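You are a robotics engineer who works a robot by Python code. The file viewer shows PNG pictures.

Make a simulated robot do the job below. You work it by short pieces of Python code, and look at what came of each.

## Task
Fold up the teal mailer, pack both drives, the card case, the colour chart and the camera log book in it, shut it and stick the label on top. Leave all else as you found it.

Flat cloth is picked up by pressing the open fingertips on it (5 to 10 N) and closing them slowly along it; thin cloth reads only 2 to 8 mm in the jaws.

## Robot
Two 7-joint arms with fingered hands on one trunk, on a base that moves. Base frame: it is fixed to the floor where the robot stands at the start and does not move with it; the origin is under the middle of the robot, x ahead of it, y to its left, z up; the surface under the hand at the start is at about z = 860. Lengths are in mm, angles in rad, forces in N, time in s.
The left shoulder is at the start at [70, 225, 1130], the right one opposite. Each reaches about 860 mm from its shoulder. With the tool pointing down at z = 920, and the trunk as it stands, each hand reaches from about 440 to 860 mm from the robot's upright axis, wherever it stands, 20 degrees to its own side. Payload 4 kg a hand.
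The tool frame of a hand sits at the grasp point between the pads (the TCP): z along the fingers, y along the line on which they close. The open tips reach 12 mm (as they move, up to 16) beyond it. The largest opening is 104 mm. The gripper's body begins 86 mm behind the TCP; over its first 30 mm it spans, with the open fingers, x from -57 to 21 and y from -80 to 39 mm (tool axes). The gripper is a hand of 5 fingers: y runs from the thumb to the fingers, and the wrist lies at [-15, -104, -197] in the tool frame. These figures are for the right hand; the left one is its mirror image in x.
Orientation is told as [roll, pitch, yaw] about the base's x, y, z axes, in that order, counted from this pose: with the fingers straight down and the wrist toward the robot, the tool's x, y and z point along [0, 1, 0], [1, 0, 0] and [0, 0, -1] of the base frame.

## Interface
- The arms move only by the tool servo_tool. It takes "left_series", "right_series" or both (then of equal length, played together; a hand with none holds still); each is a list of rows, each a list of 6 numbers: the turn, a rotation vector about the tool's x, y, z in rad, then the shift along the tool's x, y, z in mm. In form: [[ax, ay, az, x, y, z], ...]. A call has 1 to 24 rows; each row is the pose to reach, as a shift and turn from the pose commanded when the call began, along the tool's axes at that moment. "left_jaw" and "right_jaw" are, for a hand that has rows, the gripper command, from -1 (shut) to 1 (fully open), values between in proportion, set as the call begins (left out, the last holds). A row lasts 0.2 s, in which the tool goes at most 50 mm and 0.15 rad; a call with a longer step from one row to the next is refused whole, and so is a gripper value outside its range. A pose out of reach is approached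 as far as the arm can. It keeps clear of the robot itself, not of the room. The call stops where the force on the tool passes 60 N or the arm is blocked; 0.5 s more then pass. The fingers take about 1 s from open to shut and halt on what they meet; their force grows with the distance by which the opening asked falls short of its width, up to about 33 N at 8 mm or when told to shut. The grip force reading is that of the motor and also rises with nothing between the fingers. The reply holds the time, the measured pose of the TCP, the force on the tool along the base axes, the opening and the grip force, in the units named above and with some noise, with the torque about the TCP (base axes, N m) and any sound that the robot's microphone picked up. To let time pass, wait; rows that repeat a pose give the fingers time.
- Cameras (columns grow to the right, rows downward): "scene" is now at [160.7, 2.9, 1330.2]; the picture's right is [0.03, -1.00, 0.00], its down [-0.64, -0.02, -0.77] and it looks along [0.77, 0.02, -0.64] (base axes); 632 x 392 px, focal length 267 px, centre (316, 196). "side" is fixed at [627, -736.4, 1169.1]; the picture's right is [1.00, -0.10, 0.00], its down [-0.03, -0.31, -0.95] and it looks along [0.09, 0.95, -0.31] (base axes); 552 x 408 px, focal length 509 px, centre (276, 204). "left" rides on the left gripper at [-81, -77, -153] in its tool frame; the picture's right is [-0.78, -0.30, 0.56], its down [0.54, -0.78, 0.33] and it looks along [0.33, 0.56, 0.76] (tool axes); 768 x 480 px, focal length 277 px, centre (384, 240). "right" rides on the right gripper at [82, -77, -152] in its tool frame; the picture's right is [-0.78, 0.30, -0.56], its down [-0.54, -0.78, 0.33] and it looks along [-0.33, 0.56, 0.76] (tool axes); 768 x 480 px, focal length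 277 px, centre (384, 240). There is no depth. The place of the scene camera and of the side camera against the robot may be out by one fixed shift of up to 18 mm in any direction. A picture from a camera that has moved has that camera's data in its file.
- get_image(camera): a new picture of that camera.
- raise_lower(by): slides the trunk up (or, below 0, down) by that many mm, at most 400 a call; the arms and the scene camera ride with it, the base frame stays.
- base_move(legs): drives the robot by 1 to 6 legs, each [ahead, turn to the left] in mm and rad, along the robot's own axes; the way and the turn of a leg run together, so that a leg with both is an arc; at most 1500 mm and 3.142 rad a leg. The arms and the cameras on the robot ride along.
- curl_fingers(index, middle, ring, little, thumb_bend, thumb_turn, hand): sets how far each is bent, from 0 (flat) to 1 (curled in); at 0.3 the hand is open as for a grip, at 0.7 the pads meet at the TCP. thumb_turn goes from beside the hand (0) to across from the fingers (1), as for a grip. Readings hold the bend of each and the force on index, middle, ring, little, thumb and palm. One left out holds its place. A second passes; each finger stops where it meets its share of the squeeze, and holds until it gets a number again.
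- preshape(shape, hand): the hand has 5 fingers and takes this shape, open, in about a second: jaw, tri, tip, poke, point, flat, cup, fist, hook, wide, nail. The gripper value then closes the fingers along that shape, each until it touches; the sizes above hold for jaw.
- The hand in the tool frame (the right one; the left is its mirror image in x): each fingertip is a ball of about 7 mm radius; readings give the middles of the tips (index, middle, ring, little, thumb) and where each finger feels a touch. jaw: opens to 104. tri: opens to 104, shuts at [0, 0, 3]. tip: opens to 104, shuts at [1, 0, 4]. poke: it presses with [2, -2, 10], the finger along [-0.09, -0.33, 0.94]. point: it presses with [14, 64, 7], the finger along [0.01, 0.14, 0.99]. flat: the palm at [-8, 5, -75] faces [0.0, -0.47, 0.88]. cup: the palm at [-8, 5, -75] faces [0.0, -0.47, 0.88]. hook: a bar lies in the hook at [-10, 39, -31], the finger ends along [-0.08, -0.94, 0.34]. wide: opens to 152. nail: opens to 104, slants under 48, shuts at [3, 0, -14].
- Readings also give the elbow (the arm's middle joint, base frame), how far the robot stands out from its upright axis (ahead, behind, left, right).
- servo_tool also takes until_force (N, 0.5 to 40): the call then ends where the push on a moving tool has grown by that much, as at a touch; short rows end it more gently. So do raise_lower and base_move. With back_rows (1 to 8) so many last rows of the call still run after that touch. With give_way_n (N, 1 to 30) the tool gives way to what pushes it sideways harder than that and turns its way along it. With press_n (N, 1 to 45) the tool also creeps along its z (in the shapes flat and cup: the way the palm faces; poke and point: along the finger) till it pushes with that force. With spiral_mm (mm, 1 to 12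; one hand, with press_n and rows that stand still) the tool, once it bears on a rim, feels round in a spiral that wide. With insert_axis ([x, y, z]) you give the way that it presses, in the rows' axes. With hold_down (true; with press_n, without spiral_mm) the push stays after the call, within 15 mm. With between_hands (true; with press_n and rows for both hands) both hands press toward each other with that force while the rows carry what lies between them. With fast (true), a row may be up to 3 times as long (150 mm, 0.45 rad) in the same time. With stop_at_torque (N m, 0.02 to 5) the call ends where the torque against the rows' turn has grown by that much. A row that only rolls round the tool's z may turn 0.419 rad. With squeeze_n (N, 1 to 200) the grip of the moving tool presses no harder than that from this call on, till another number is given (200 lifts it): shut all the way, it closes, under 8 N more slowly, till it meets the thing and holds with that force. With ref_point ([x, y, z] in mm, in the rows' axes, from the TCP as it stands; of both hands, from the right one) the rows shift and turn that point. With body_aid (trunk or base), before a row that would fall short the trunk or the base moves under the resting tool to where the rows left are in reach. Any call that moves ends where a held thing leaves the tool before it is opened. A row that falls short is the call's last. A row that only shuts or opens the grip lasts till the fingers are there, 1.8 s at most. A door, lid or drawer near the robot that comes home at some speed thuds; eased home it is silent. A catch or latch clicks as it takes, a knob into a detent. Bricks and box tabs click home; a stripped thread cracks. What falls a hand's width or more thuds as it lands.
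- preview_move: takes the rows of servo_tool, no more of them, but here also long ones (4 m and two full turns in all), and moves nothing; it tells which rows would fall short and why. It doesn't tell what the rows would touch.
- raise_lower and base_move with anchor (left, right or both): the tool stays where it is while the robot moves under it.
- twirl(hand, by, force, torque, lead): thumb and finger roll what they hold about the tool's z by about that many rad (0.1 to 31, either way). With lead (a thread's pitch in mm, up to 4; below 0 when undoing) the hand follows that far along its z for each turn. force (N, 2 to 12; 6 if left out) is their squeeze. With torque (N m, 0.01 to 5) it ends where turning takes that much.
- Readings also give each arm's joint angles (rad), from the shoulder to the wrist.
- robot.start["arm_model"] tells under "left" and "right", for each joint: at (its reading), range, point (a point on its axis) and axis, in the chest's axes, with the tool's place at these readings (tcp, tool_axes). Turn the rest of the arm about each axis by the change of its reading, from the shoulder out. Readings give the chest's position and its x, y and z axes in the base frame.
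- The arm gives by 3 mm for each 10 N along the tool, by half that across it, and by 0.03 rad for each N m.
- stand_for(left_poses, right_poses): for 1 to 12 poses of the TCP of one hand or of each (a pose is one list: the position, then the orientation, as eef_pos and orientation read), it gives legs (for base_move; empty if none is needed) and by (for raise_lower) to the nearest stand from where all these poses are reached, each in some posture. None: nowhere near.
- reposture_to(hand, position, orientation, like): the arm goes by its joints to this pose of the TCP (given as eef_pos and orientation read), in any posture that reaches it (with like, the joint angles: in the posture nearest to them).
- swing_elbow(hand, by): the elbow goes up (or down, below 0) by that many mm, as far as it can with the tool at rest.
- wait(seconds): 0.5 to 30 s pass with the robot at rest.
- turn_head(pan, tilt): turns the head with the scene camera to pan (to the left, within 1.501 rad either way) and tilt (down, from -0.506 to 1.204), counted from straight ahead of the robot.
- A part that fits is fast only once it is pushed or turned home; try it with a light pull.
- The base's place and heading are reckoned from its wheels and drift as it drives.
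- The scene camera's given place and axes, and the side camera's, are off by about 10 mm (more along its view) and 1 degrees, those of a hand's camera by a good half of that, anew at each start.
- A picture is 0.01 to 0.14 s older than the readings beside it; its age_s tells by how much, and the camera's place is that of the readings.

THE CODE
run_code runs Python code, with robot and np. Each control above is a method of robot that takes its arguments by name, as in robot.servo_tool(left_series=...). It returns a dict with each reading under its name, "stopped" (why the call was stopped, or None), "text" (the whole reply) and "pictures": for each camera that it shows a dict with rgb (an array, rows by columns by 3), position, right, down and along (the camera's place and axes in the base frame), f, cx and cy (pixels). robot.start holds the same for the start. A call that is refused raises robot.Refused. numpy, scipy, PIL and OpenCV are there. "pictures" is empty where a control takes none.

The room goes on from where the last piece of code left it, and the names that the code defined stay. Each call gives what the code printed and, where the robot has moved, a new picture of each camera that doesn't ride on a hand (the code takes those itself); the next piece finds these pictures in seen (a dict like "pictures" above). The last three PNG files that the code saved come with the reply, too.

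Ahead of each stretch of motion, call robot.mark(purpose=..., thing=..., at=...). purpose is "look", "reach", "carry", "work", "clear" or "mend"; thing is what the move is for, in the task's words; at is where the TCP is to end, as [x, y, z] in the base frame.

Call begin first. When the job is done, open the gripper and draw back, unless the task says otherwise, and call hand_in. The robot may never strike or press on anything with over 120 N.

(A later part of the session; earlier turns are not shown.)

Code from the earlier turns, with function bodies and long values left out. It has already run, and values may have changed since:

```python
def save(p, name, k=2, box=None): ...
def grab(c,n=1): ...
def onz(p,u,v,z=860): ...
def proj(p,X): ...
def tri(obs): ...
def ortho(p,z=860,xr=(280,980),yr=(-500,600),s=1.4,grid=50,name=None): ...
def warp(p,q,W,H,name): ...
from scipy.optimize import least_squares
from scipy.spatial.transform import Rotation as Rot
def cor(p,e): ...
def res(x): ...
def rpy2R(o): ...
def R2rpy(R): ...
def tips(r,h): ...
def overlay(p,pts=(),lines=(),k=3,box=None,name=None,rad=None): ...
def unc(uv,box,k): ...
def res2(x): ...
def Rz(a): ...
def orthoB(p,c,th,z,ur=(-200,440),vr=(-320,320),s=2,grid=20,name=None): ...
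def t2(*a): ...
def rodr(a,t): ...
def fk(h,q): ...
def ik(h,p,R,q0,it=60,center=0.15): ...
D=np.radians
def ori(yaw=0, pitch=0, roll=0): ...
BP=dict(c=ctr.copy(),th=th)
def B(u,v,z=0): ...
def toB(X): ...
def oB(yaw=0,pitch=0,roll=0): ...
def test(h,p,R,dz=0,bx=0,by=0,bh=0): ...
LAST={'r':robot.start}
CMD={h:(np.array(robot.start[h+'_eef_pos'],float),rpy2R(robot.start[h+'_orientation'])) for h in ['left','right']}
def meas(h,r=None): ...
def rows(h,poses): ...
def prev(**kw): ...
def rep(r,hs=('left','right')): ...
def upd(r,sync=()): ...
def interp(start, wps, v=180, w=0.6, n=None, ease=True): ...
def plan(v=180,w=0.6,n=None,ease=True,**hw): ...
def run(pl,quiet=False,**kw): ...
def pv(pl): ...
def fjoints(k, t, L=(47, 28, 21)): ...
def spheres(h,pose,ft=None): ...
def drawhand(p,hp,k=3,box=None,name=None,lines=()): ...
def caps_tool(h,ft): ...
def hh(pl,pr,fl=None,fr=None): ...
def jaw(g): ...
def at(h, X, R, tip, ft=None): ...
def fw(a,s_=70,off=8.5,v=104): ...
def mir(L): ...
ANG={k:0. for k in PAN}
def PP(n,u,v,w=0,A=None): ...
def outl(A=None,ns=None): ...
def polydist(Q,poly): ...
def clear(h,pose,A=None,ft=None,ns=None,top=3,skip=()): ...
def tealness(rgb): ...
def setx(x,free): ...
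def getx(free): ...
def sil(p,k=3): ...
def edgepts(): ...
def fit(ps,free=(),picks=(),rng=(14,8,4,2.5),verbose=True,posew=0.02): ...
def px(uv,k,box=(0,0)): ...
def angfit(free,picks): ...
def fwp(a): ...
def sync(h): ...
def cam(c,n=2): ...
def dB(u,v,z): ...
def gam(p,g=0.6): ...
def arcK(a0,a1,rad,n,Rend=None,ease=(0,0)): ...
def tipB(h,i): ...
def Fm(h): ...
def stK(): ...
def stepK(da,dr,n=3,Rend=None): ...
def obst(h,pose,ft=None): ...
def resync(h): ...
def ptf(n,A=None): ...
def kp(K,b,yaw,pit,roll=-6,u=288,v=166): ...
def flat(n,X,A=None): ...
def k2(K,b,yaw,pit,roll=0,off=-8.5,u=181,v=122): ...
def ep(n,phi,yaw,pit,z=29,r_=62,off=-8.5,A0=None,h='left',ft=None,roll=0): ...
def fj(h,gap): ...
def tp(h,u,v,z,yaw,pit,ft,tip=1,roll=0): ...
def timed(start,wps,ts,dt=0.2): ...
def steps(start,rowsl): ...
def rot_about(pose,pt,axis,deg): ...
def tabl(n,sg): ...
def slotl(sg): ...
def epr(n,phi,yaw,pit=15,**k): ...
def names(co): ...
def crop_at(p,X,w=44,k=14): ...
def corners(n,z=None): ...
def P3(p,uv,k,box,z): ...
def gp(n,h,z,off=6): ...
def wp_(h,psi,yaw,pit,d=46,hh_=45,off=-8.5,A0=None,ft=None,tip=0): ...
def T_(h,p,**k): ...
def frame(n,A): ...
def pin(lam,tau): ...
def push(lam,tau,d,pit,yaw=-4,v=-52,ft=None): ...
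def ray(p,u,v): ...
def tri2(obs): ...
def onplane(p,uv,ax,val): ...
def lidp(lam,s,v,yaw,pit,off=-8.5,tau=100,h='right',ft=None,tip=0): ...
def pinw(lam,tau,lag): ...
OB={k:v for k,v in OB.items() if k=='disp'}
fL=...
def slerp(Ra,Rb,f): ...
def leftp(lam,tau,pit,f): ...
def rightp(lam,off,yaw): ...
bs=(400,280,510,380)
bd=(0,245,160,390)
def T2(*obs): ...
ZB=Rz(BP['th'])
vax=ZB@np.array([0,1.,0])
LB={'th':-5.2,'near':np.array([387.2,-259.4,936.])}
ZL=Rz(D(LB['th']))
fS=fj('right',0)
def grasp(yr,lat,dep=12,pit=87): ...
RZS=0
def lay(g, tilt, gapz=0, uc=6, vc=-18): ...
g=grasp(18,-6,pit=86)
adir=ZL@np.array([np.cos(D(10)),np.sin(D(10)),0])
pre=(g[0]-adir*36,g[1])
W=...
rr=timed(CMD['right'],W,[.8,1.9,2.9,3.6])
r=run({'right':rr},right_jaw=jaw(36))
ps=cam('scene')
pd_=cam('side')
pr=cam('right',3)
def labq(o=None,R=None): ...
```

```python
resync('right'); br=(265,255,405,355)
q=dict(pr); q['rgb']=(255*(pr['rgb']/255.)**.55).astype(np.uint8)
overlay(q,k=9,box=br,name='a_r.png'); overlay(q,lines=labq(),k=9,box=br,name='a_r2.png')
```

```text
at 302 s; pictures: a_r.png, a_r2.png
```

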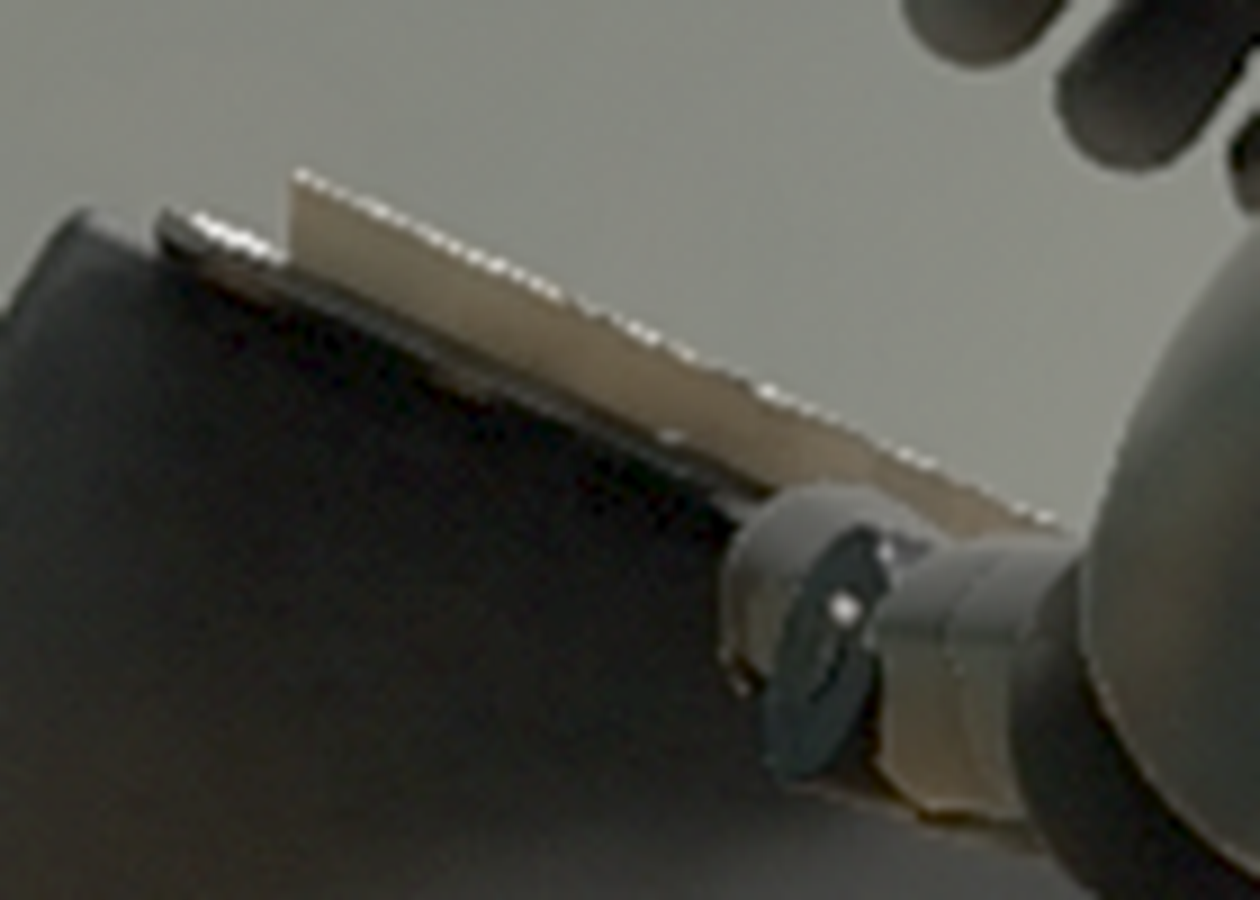

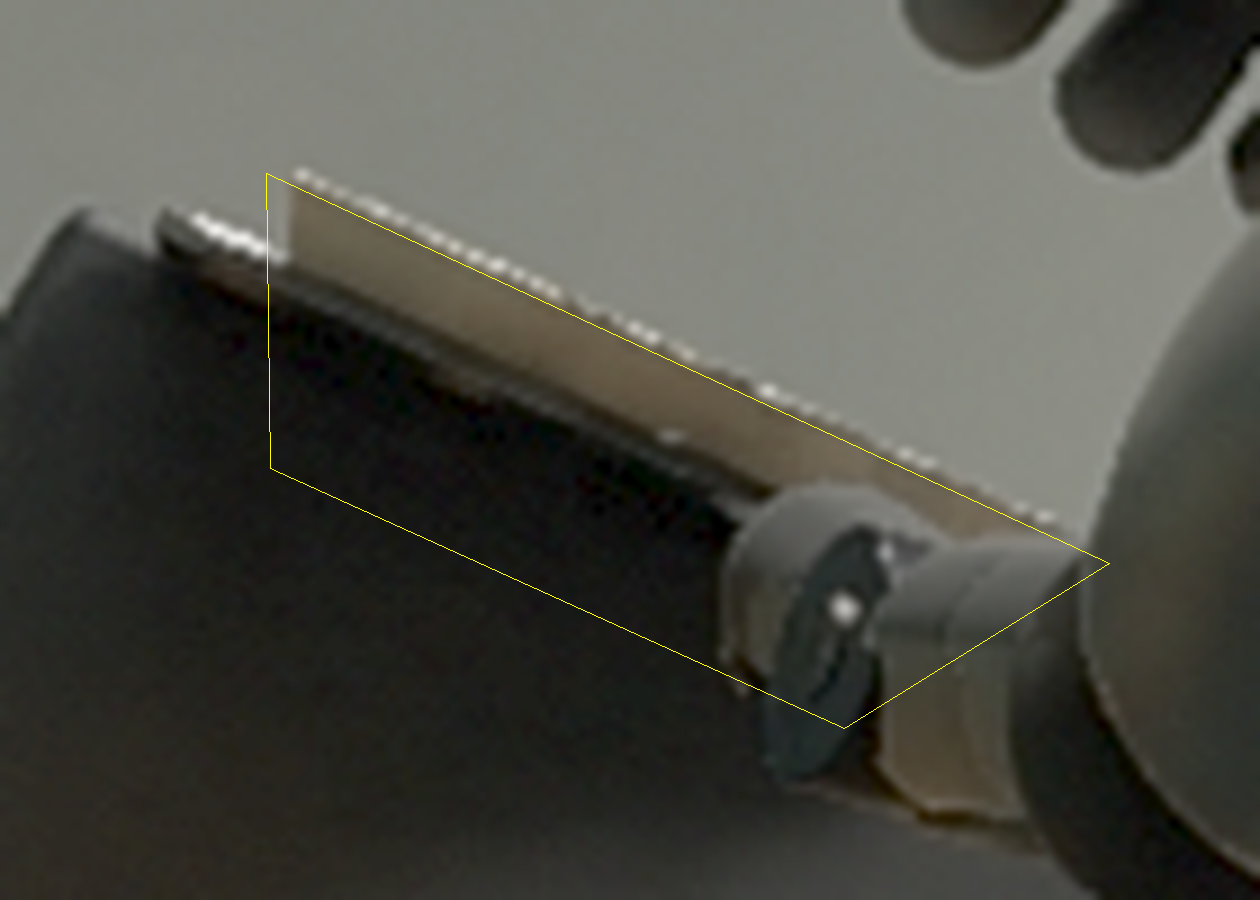

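```python
LB['near']=np.array([387.0,-261.0,937.]); RZS=-3; g=grasp(18,-6,dep=11.5,pit=87)
rr=timed(CMD['right'],[g],[1.0]); print(steps(CMD['right'],rr))
robot.mark(purpose='reach',thing='label',at=[float(x) for x in g[0]])
r=run({'right':rr},right_jaw=jaw(22)); print((meas('right')[0]-g[0]).round(1),tips(r,'right').round(1))
if not r['stopped'] and np.linalg.norm(r['right_wrist_force'])<2.5:
    r=run({'right':[g]},right_jaw=-1,squeeze_n=200); print(np.round(r['right_fingertips'],1))
ps=cam('scene'); pd_=cam('side'); pr=cam('right',3)
q=dict(pr); q['rgb']=(255*(pr['rgb']/255.)**.6).astype(np.uint8)
overlay(q,lines=labq(),k=6,box=(250,215,450,365),name='a_r.png'); overlay(ps,lines=labq(),k=6,box=(380,270,540,392),name='a_scene.png'); overlay(pd_,lines=labq(),k=6,box=(0,200,160,390),name='a_side.png')
```

```text
(np.float64(10.9), np.float64(0.016))
t 303.7 stopped: None
R B [-278.2 -417.1   76.7] rpy [-40.3 -86.   53.4] F(B) [-0.4 -0.2  0.3] gap 20.7 ff [0.0, 0.1, 0.1, 0.0, 0.0, 0.1] q [-0.6  0.2  0.1  1.6 -0.   1.2  0.2]
  > right joints allow a turn about the tool's z of: [1.745, -2.443]
[ 2.   1.4 -0.5] [[ 400.1 -258.9  953. ]
 [ 403.6 -276.5  955.3]
 [ 403.2 -293.2  955.8]
 [ 395.  -310.2  960.6]
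 [ 398.  -267.2  920.3]]
t 305.0 stopped: None
R B [-278.4 -417.3   76.7] rpy [-46.1 -85.8  59.1] F(B) [-0.3  0.   1.1] gap 0.0 ff [11.7, 5.8, 1.9, 0.1, 19.1, 0.0] q [-0.6  0.2  0.1  1.6 -0.   1.2  0.2]
  > left_mean force: [0.05, 0.08, -0.06]
  > right_mean force: [-0.05, -0.05, -0.14]
  > right_touch: [[7.3, 2.2, 3.9], [-11.1, -0.5, 4.1], [-27.4, -2.4, 1.5], -, [0.3, -0.2, 2.0]]
  > right joints allow a turn about the tool's z of: [1.745, -2.443]
[[  6.8   6.2   3.8]
 [-10.7   4.6   4.3]
 [-27.9   3.7   0.5]
 [-42.9   3.3 -11.7]
 [  0.1  -3.8   2.3]]
at 305 s; pictures: scene, side, a_r.png, a_scene.png, a_side.png
```

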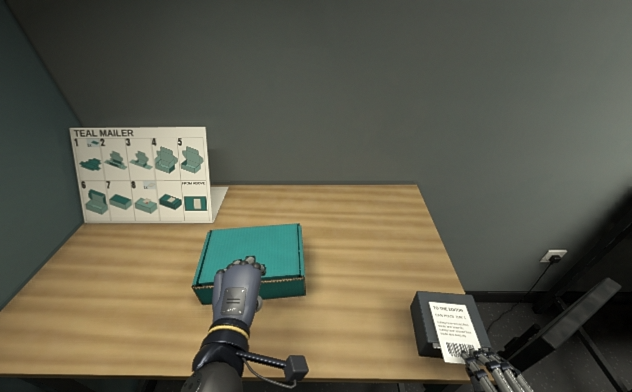

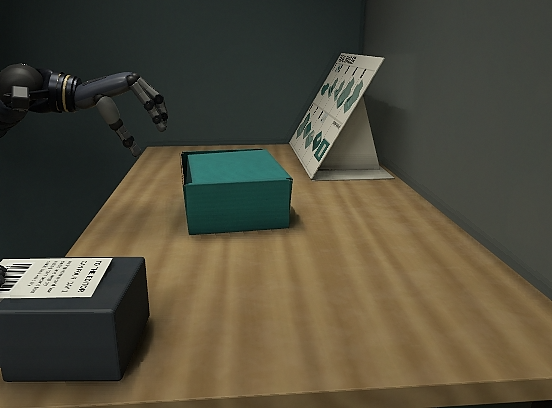

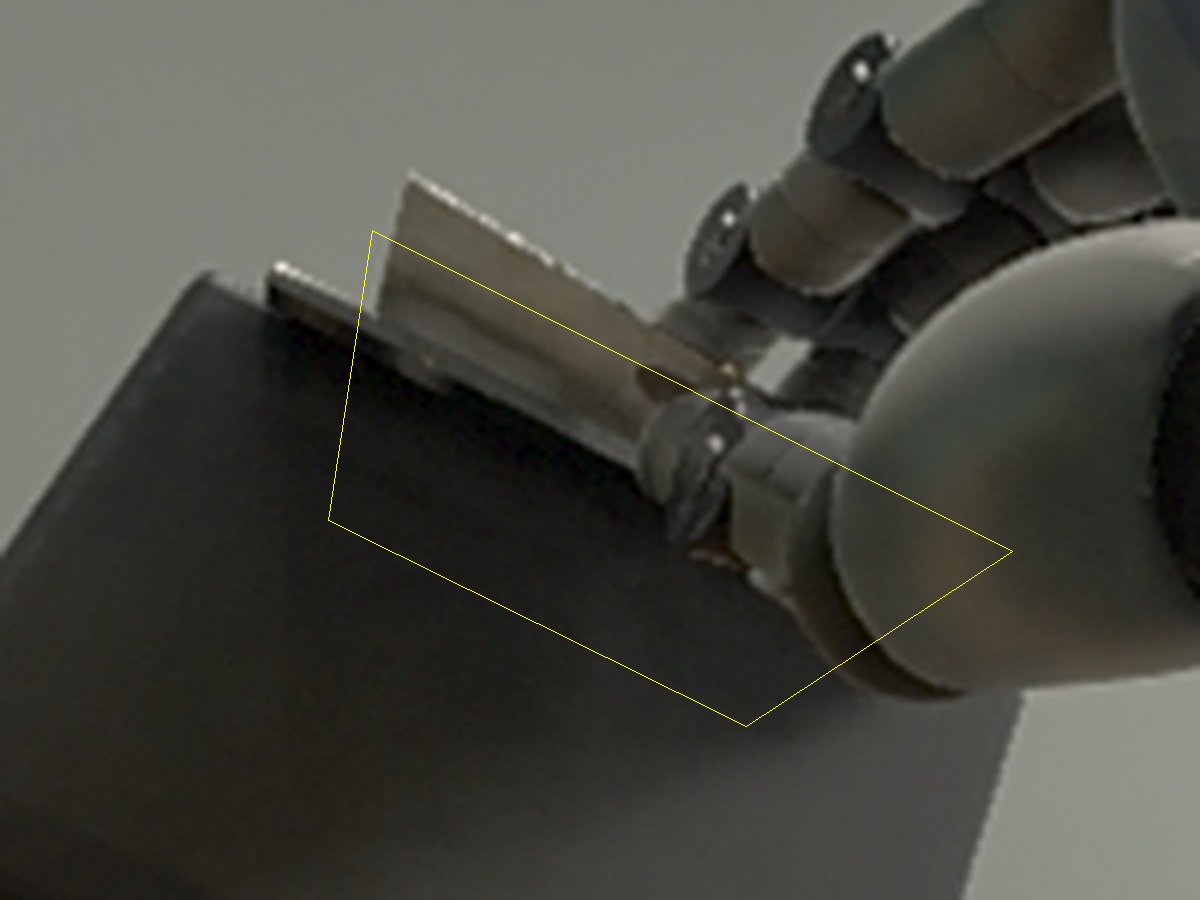

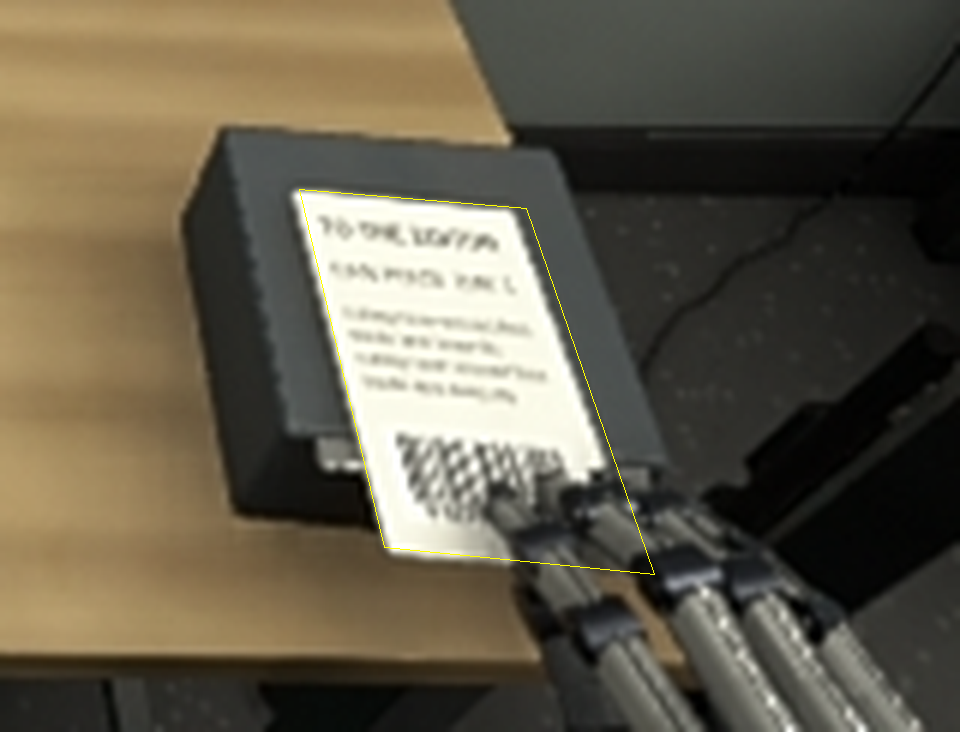

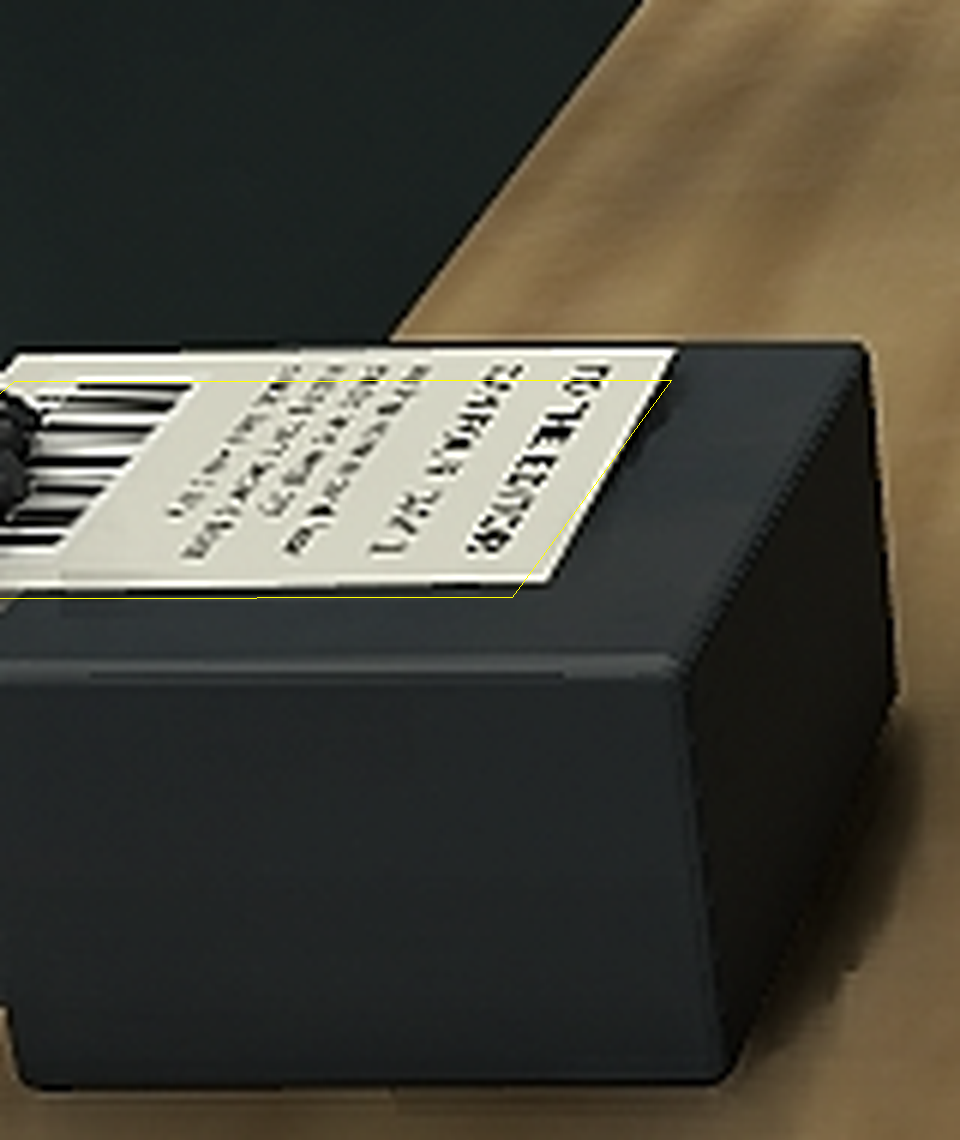

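```python
LC={'NL':np.array([0,39,0.]),'FL':np.array([115,39,0.]),'FR':np.array([115,-39,0.]),'NR':np.array([0,-39,0.])}
def labfit(obs,o0,R0l,bias={}):
    def f(x):
        R=Rot.from_rotvec(x[3:]).as_matrix()@R0l; o=o0+x[:3]
        return np.concatenate([proj(p,o+R@LC[c])-uv+bias.get((nm,c),0) for nm,p,c,uv in obs]+[x[:3]*.02,x[3:]*1])
    s=least_squares(f,np.zeros(6)); print('res',s.fun[:-6].round(1)); return o0+s.x[:3],Rot.from_rotvec(s.x[3:]).as_matrix()@R0l
o0=np.array([387.0,-261.0,937.]); b1=(380,270); b2=(0,200)
old={('s','FL'):px((262,199),9,bs),('s','FR'):px((603,226),9,bs),('s','NL'):px((390,738),9,bs),('d','FL'):px((688,108),6,bd),('d','FR'):px((543,320),6,bd),('d','NL'):px((38,111),6,bd)}
bias={k:v-proj(ps if k[0]=='s' else pd_,o0+ZL@LC[k[1]]) for k,v in old.items()}; print({k:v.round(1) for k,v in bias.items()})
obs=[('s',ps,'FL',px((291,191),6,b1)),('s',ps,'FR',px((517,208),6,b1)),('s',ps,'NL',px((386,553),6,b1)),('d',pd_,'FL',px((682,347),6,b2)),('d',pd_,'FR',px((547,585),6,b2)),('d',pd_,'NL',px((17,354),6,b2)),('r',pr,'NL',px((408,172),6,(250,215)))]
o1,R1=labfit(obs,o0,ZL,bias); print(o1.round(1),Rot.from_matrix(R1).as_euler('ZYX',degrees=True).round(1))
pm,Rm_=meas('right'); HL=(Rm_.T@(o1-pm),Rm_.T@R1); print(HL[0].round(1)); fR=np.array(LAST['r']['right_fingertips'])
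def hand_for(o,R): Rh=R@HL[1].T; return (o-Rh@HL[0],Rh)
def lab_of(p): return (p[0]+p[1]@HL[0],p[1]@HL[1])
def lay(tilt,gapz=0,uc=6,vc=-18):
    Rl=rodr(vax,D(tilt))@ZB; far=B(uc+57.5,vc,85.3+gapz); return hand_for(far-Rl@[115,0,0],Rl)
hov=lay(21,22); p0,R0_=CMD['right']
W=[(p0+[-4,2,22],R0_),(p0+[8,50,68],slerp(R0_,hov[1],.12)),(np.array([480,-40,1035.]),slerp(R0_,hov[1],.55)),(hov[0]+[-14,-38,14],slerp(R0_,hov[1],.92)),hov]
rr=timed(CMD['right'],W,[.6,1.3,2.5,3.4,4.2])
resync('left'); fLh=fj('left',44)
Lh=tp('left',48,8,150,-85,0,fLh,tip=0); print(toB(Lh[0]))
WLf=[(B(-95,10,185),oB(-22,34)),(B(-10,55,185),oB(-60,12)),Lh]
rl=timed(CMD['left'],WLf,[.9,2.0,3.4]); rl+= [rl[-1]]*(len(rr)-len(rl))
print(steps(CMD['right'],rr),steps(CMD['left'],rl))
for i in range(1,len(rr),2):
    o,R=lab_of(rr[i]); C=np.array([o+R@c for c in LC.values()]); N,X,Rr=spheres('left',rl[i],fLh)
    print(rr[i][0].round(0),'lab z',C[:,2].min().round(0),'lab-left',(np.linalg.norm(X[:,None]-C[None],axis=2).min(1)-Rr).min().round(0),clear('right',rr[i],None,fR,top=1),obst('right',rr[i],fR)[0],clear('left',rl[i],None,fLh,top=1),obst('left',rl[i],fLh)[0],hh(rl[i],rr[i],fLh,fR))
pv({'left':rl,'right':rr})
```

```text
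{('s', 'FL'): array([-0.7,  0.6]), ('s', 'FR'): array([-0.7,  0.5]), ('s', 'NL'): array([-0.8,  0.9]), ('d', 'FL'): array([ 2.9, -0.4]), ('d', 'FR'): array([ 5.1, -1.1]), ('d', 'NL'): array([ 3.9, -0. ])}
res [ 0.2 -0.  -0.5  0.5  0.6 -0.2 -0.8  0.1  0.1 -0.2  0.3 -1.  -0.2  0.7]
[ 385.8 -261.2  941. ] [-3.8  0.9  3.7]
[ 8.3  4.3 -9. ]
[ 51.45  37.41 157.48]
(np.float64(49.2), np.float64(0.039)) (np.float64(20.5), np.float64(0.16))
[ 392. -268.  949.] lab z 949.0 lab-left 302.0 [(72, 'table', 'th3')] (-3, 'label', 'th3') [(72, 'F', 'th3')] (297, 'disp', 'cam') (320, 'cam', 'ix1')
[ 392. -260.  972.] lab z 971.0 lab-left 352.0 [(94, 'table', 'th3')] (15, 'label', 'th2') [(77, 'F', 'th3')] (344, 'card', 'rg3') (372, 'cam', 'ix1')
[ 400. -228. 1000.] lab z 997.0 lab-left 367.0 [(118, 'table', 'th2')] (41, 'label', 'th2') [(75, 'F', 'th3')] (313, 'card', 'lt3') (391, 'cam', 'ix2')
[ 414. -184. 1016.] lab z 1009.0 lab-left 340.0 [(132, 'table', 'th2')] (57, 'label', 'th1') [(78, 'lid', 'th3')] (274, 'card', 'lt3') (400, 'ix2', 'ix3')
[ 440. -123. 1028.] lab z 1017.0 lab-left 282.0 [(138, 'table', 'th1')] (77, 'label', 'arm') [(81, 'lid', 'th3')] (247, 'card', 'lt3') (349, 'ix2', 'ix3')
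[ 472.  -56. 1035.] lab z 1017.0 lab-left 207.0 [(149, 'SR', 'ix3')] (94, 'label', 'arm') [(78, 'lid', 'th3')] (232, 'card', 'lt3') (280, 'ix2', 'ix3')
[ 517.   15. 1031.] lab z 1008.0 lab-left 123.0 [(89, 'SR', 'th3')] (116, 'disp', 'wrist') [(69, 'lid', 'th3')] (220, 'card', 'lt3') (201, 'ix1', 'ix3')
[ 572.   87. 1020.] lab z 991.0 lab-left 46.0 [(61, 'F', 'th2')] (156, 'disp', 'wrist') [(59, 'lid', 'md3')] (214, 'card', 'lt3') (116, 'ix2', 'ix3')
[ 592.  124. 1011.] lab z 979.0 lab-left 26.0 [(53, 'F', 'th2')] (185, 'disp', 'wrist') [(57, 'lid', 'md3')] (212, 'card', 'th3') (82, 'ix2', 'ix3')
[ 599.  144. 1003.] lab z 969.0 lab-left 34.0 [(45, 'lid', 'th2')] (203, 'disp', 'wrist') [(57, 'lid', 'md3')] (212, 'card', 'th3') (69, 'ix2', 'ix3')
every row is in reach
at 305 s; pictures: scene, side
```

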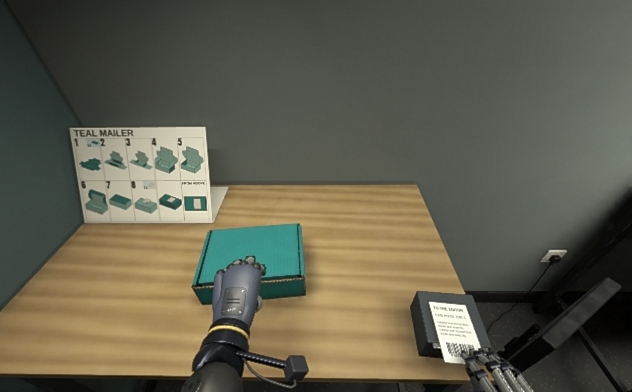

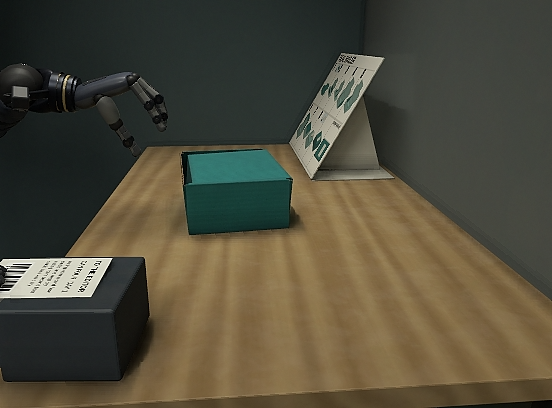

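```python
rr=timed(CMD['right'],W,[.6,1.4,2.8,3.9,4.6]); rl=timed(CMD['left'],WLf,[1.2,2.6,4.2]); rl+= [rl[-1]]*(len(rr)-len(rl))
print(steps(CMD['right'],rr),steps(CMD['left'],rl),min(hh(a,b,fLh,fR) for a,b in zip(rl,rr)))
robot.mark(purpose='carry',thing='label',at=[float(x) for x in hov[0]])
r=run({'left':rl,'right':rr},left_jaw=jaw(44))
ps=cam('scene',3); pd_=cam('side',3); pr=cam('right'); pl=cam('left')
o,R=lab_of(meas('right')); L_=labq(o,R)+outl(ns=['lid'])
overlay(ps,lines=L_,k=6,box=(180,190,340,320),name='a_scene.png'); overlay(pd_,lines=L_,k=5,box=(130,70,330,250),name='a_side.png'); overlay(pl,lines=L_,k=1.6,name='a_l.png')
print(np.round(r['left_fingertips'],1),r['left_shape'])
```

```text
(np.float64(39.2), np.float64(0.031)) (np.float64(16.2), np.float64(0.126)) (67, 'ix2', 'md3')
t 311.9 stopped: None
L B [ 52.6  36.2 157.9] rpy [  0.3   0.1 -79.2] F(B) [-0.1 -0.2 -0.4] gap 42.9 ff [0.0, 0.0, 0.1, 0.0, 0.0, 0.0] q [ 1.1  0.7 -1.   1.1  1.7 -1.3 -1.1]
R B [-36.  -23.6 141.6] rpy [ -0.3 -66.9  24.4] F(B) [ 0.   0.2 -0.1] gap 0.0 ff [19.5, 6.7, 3.7, 0.0, 29.8, 0.0] q [ 0.3  0.  -1.1  1.5  1.5  0.7 -1.3]
  > right_touch: [[7.5, 2.4, 3.9], [-9.9, -0.9, 2.9], [-26.0, -4.8, 0.0], -, [0.0, 0.8, 2.3]]
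  > left joints allow a turn about the tool's z of: [0.873, -3.84]
  > right joints allow a turn about the tool's z of: [0.349, -2.269]
[[ -6.   28.7   4.1]
 [ 11.   29.    4.1]
 [ 26.8  29.2  -0.1]
 [ 42.6  32.6 -13.1]
 [  0.3 -29.8   3.3]] jaw
at 312 s; pictures: scene, side, a_scene.png, a_side.png, a_l.png
```

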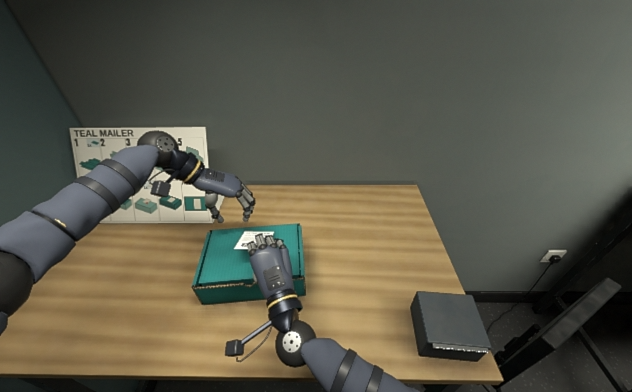

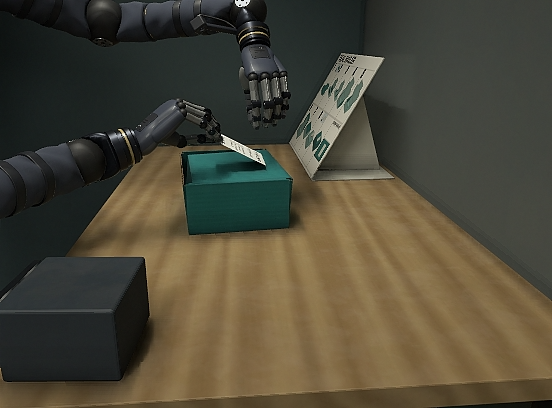

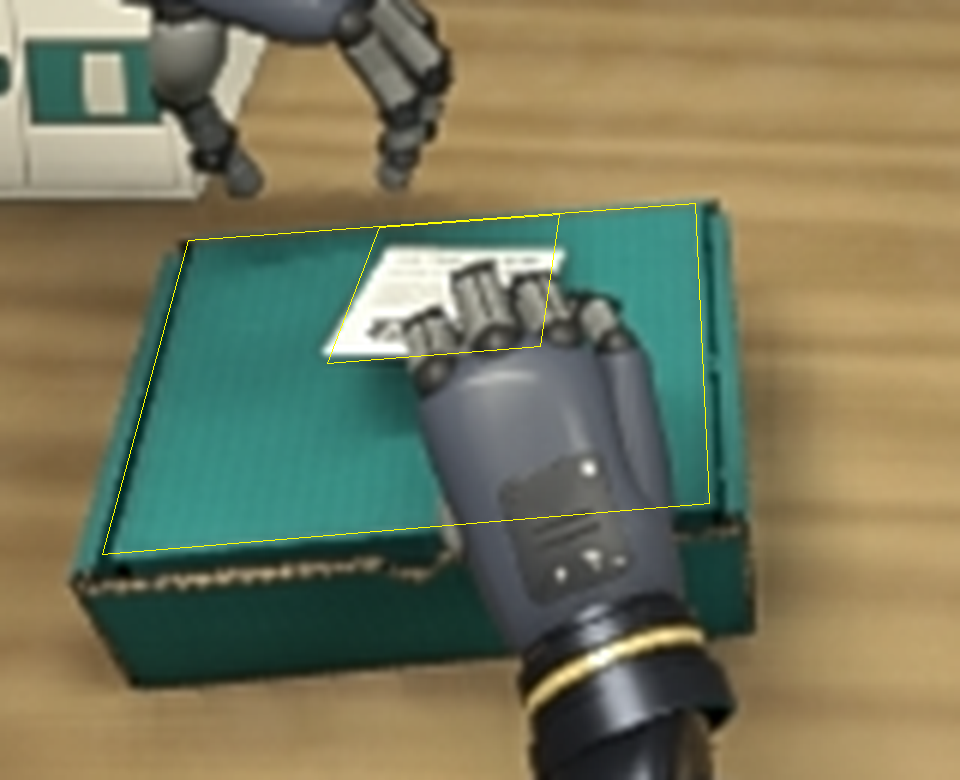

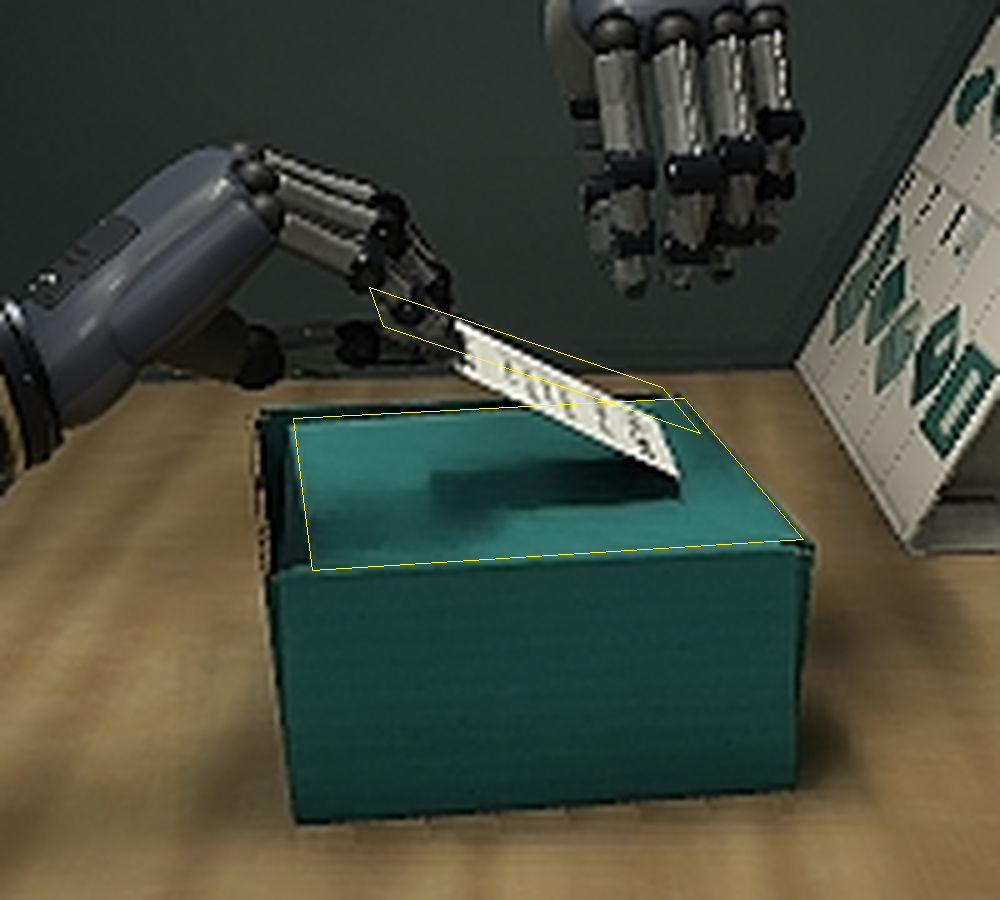

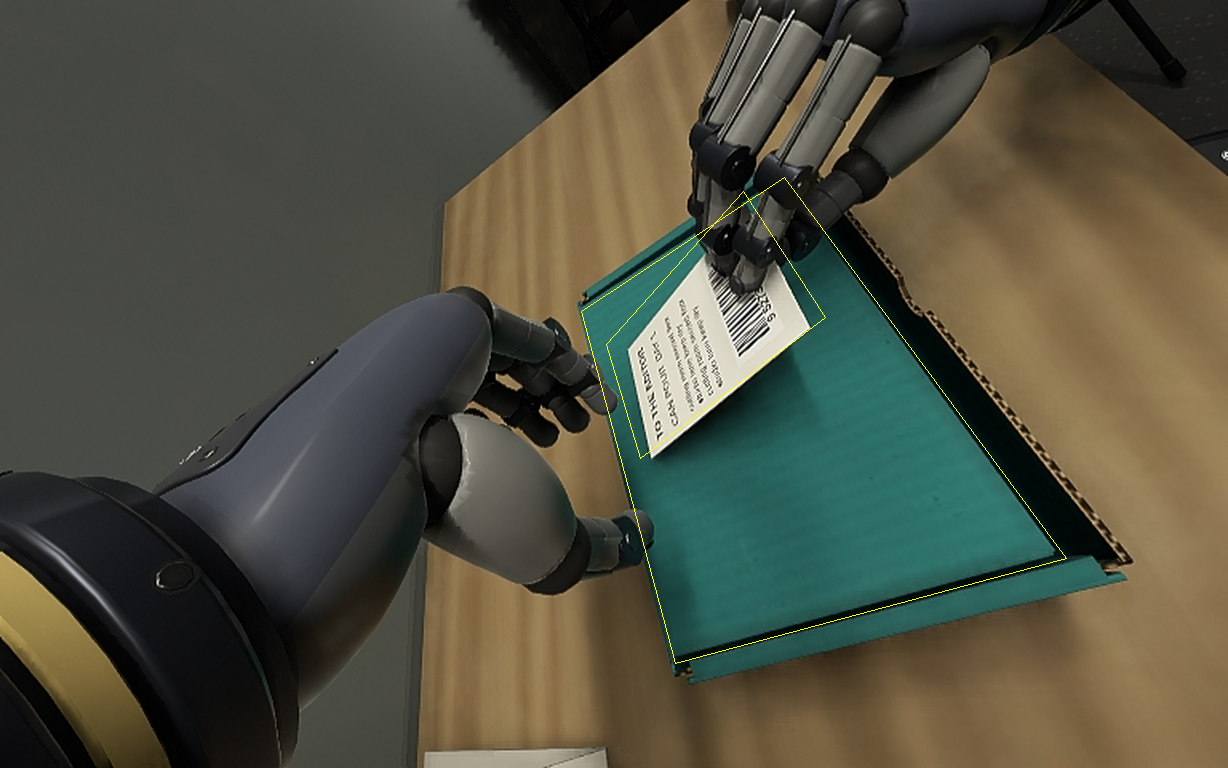

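```python
bl=(375,140,535,300); bs=(225,220,295,265); bd=(205,120,285,180)
overlay(pl,k=6,box=bl,name='a_l.png'); overlay(ps,k=12,box=bs,name='a_scene.png'); overlay(pd_,k=12,box=bd,name='a_side.png')
```

```text
at 312 s; pictures: a_l.png, a_scene.png, a_side.png
```

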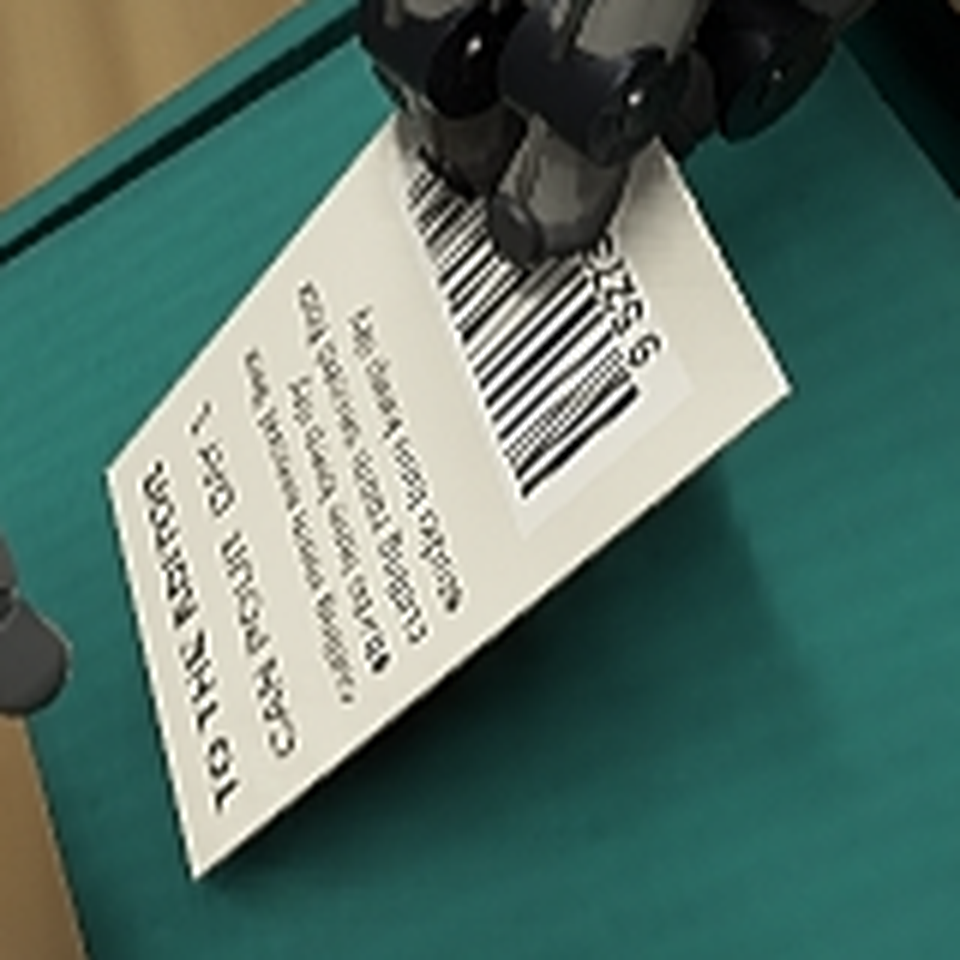

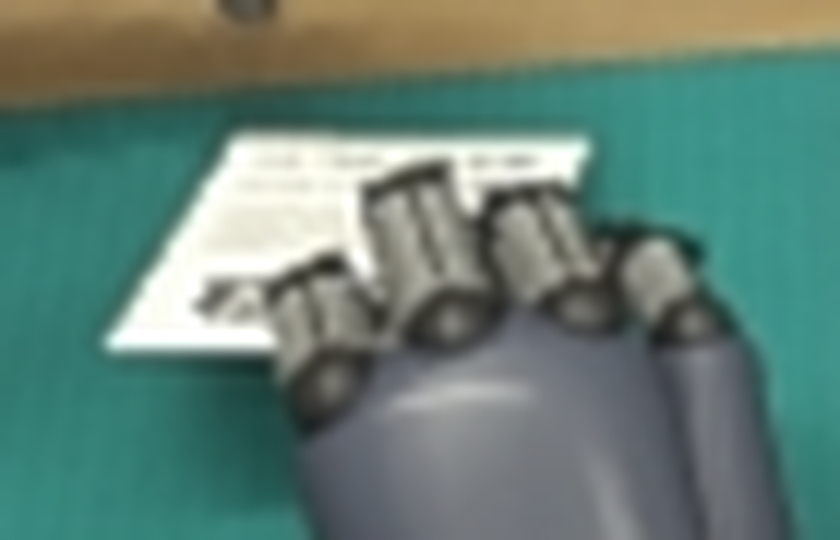

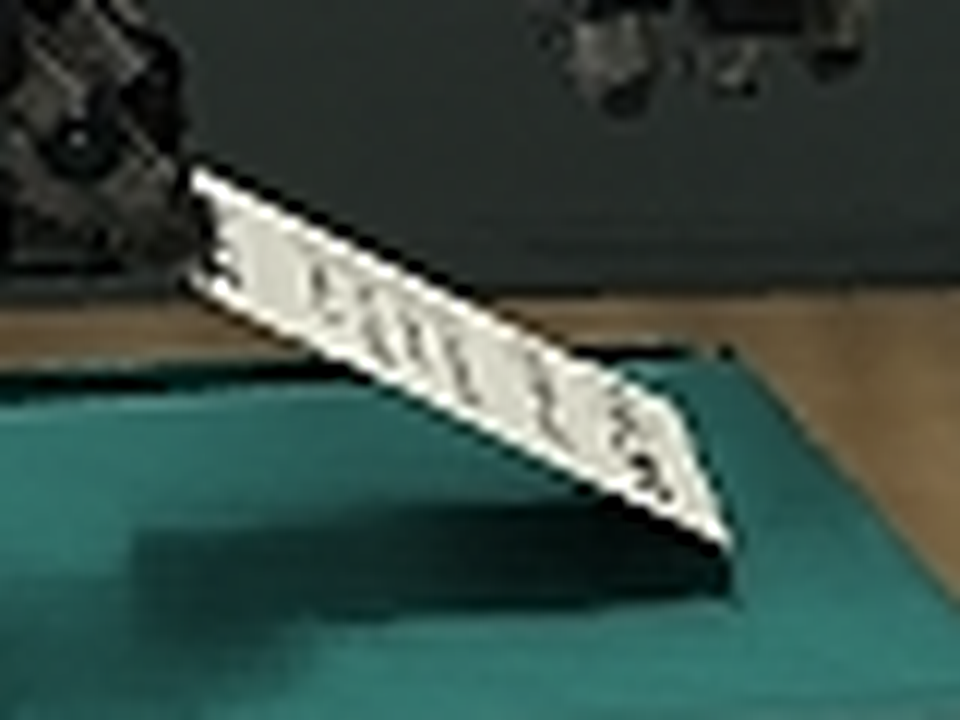

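```python
obs=[('l',pl,'FL',px((196,880),6,bl)),('l',pl,'FR',px((104,470),6,bl)),('l',pl,'NL',px((793,391),6,bl)),('s',ps,'FL',px((234,134),12,bs)),('s',ps,'FR',px((593,141),12,bs)),('s',ps,'NL',px((103,349),12,bs)),('d',pd_,'FL',px((675,403),12,bd)),('d',pd_,'FR',px((738,552),12,bd))]
o1,R1=labfit(obs,*lab_of(meas('right'))); print(toB(o1).round(1),Rot.from_matrix(ZB.T@R1).as_euler('ZYX',degrees=True).round(1)); print({c:toB(o1+R1@x).round(1) for c,x in LC.items()})
print('lid corners from left cam',[onplane(pl,px(q,1.6),2,z) for q,z in [((1055,555),83.4),((676,657),85.4),((588,308),85.4)]])
pm,Rm_=meas('right'); HL=(Rm_.T@(o1-pm),Rm_.T@R1); print(HL[0].round(1)); fR=np.array(LAST['r']['right_fingertips']); print(fR.round(1),((tips(LAST['r'],'right')-o1)@R1).round(1))
overlay(pr,k=1.6,name='a_r.png',lines=labq(o1,R1))
```

```text
res [-0.1  0.7  0.2 -0.6  0.5 -0.3  0.1  0.1 -0.1 -0.2  0.1 -1.1  1.   0.5  0.3  0.3]
[-41.7 -15.4 148.8] [-1.6 28.8  3.9]
{'NL': array([-39.3,  23.5, 151.1]), 'FL': array([61.4, 20.6, 95.7]), 'FR': array([ 56.7, -57.1,  91.1]), 'NR': array([-44.1, -54.2, 146.5])}
lid corners from left cam [array([-71.2, 113.2,  83.4]), array([ 84.2, 112.7,  85.4]), array([  79.2, -111.6,   85.4])]
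[ 9.6  5.5 -5.4]
[[  5.8   6.1   4.4]
 [-10.9   3.    2.6]
 [-26.8  -0.9  -1. ]
 [-42.9   3.3 -11.7]
 [  0.1  -3.8   2.3]] [[ 10.3  -0.3   1.9]
 [ 14.  -16.9   2.7]
 [ 15.8 -33.6   2.4]
 [ 10.  -51.    9.6]
 [ 11.2  -8.2  -6.5]]
at 312 s; pictures: a_r.png
```

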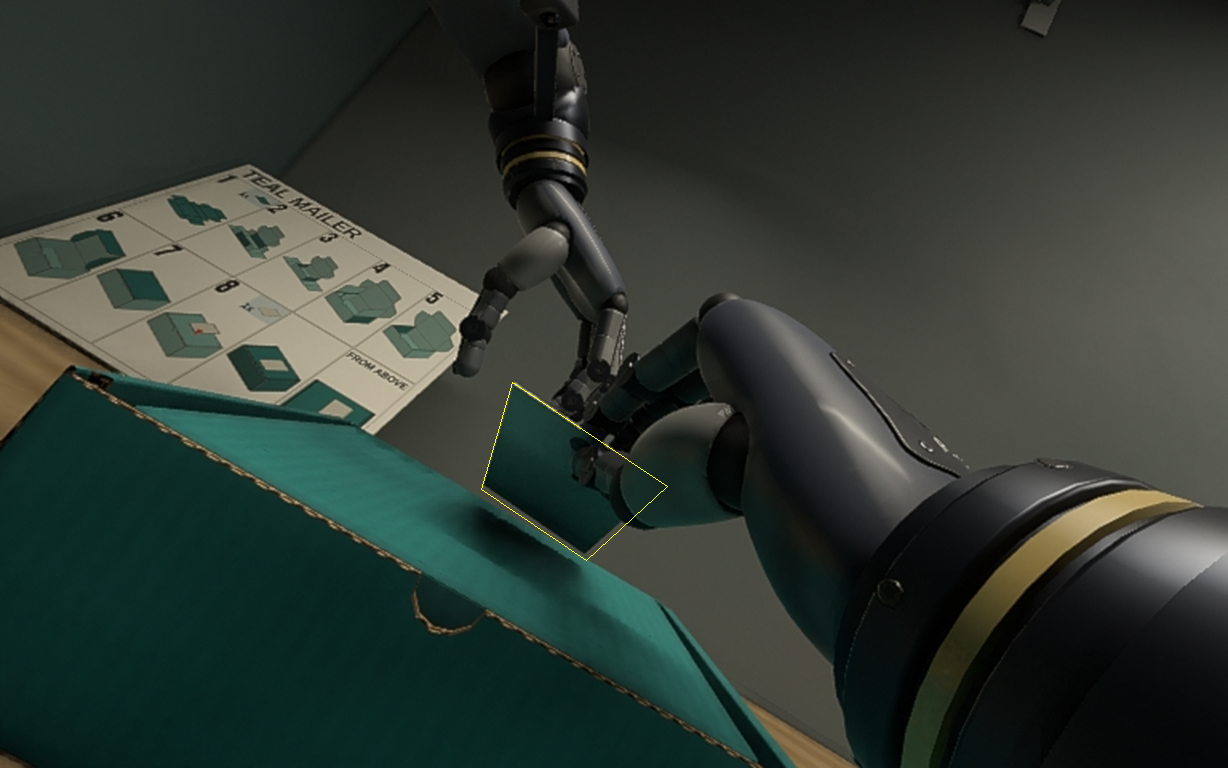

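```python
fLh=np.array(LAST['r']['left_fingertips'])
tg=lay(21,0.6,uc=6.5,vc=-18); mid=lay(24,5,uc=5,vc=-18)
print(toB(tg[0]).round(1),clear('right',tg,None,fR,top=2),clear('right',tg,None,fj('right',16),top=2))
o,R=lab_of(tg); Rl_=oB(-84,0); 
Xi=o+R@[115-11,-29,7.2]; Lp=at('left',Xi,Rl_,0,fLh); print(((fLh@Rl_.T+Lp[0]-o)@R).round(1),toB(fLh@Rl_.T+Lp[0]).round(1))
rr=timed(CMD['right'],[mid,tg],[.8,1.4]); rr+=[rr[-1]]*2
rl=timed(CMD['left'],[(Lp[0]+ZB@[0,9,26],Rl_),(Lp[0]+[0,0,4],Rl_)],[1.0,1.8])
print(steps(CMD['right'],rr),steps(CMD['left'],rl),hh(Lp,tg,fLh,fR))
if pv({'left':rl,'right':rr}):
    robot.mark(purpose='carry',thing='label',at=[float(x) for x in tg[0]])
    r=run({'left':rl,'right':rr})
    ps=cam('scene',3); pd_=cam('side',3); pr=cam('right'); pl=cam('left'); L_=labq(o,R)
    overlay(pl,lines=L_,k=4,box=(340,130,600,380),name='a_l.png'); overlay(pd_,lines=L_,k=7,box=(160,90,310,200),name='a_side.png'); overlay(pr,lines=L_,k=4,box=(230,190,480,390),name='a_r.png')
```

```text
[-36.3 -26.3 121.3] [(20, 'F', 'th1'), (21, 'lid', 'th2')] [(12, 'lid', 'th2'), (13, 'tuck', 'th2')]
[[104.  -29.    7.2]
 [119.8 -27.5  13.3]
 [133.  -26.1  22.8]
 [143.3 -27.8  40.7]
 [103.9  29.8   8. ]] [[ 56.3 -47.   96.6]
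 [ 73.2 -45.5  96.6]
 [ 89.  -44.1 100.8]
 [105.1 -45.8 113.8]
 [ 56.5  11.8  97.4]]
(np.float64(4.0), np.float64(0.04)) (np.float64(15.2), np.float64(0.005)) (69, 'ix2', 'rg3')
every row is in reach
t 314.0 stopped: None
L B [ 60.4 -18.2 104.5] rpy [  0.1  -0.1 -78.4] F(B) [-0.6 -0.1  0. ] gap 42.9 ff [0.1, 0.0, 0.1, 0.1, 0.1, 0.0] q [ 1.1  0.5 -1.1  1.   1.7 -1.2 -1.1]
R B [-36.  -26.  121.6] rpy [-20.5 -72.   46.6] F(B) [0.7 0.6 0.5] gap 0.0 ff [19.0, 8.5, 3.7, 0.0, 31.1, 0.1] q [ 0.4  0.1 -1.2  1.4  1.3  0.8 -1.1]
  > right_touch: [[6.3, 3.1, 3.9], [-8.3, -0.6, 3.1], [-26.2, -5.0, -1.0], -, [-0.2, -0.4, 1.5]]
  > left joints allow a turn about the tool's z of: [0.524, -3.316]
  > right joints allow a turn about the tool's z of: [0.698, -4.887]
at 314 s; pictures: scene, side, a_l.png, a_side.png, a_r.png
```

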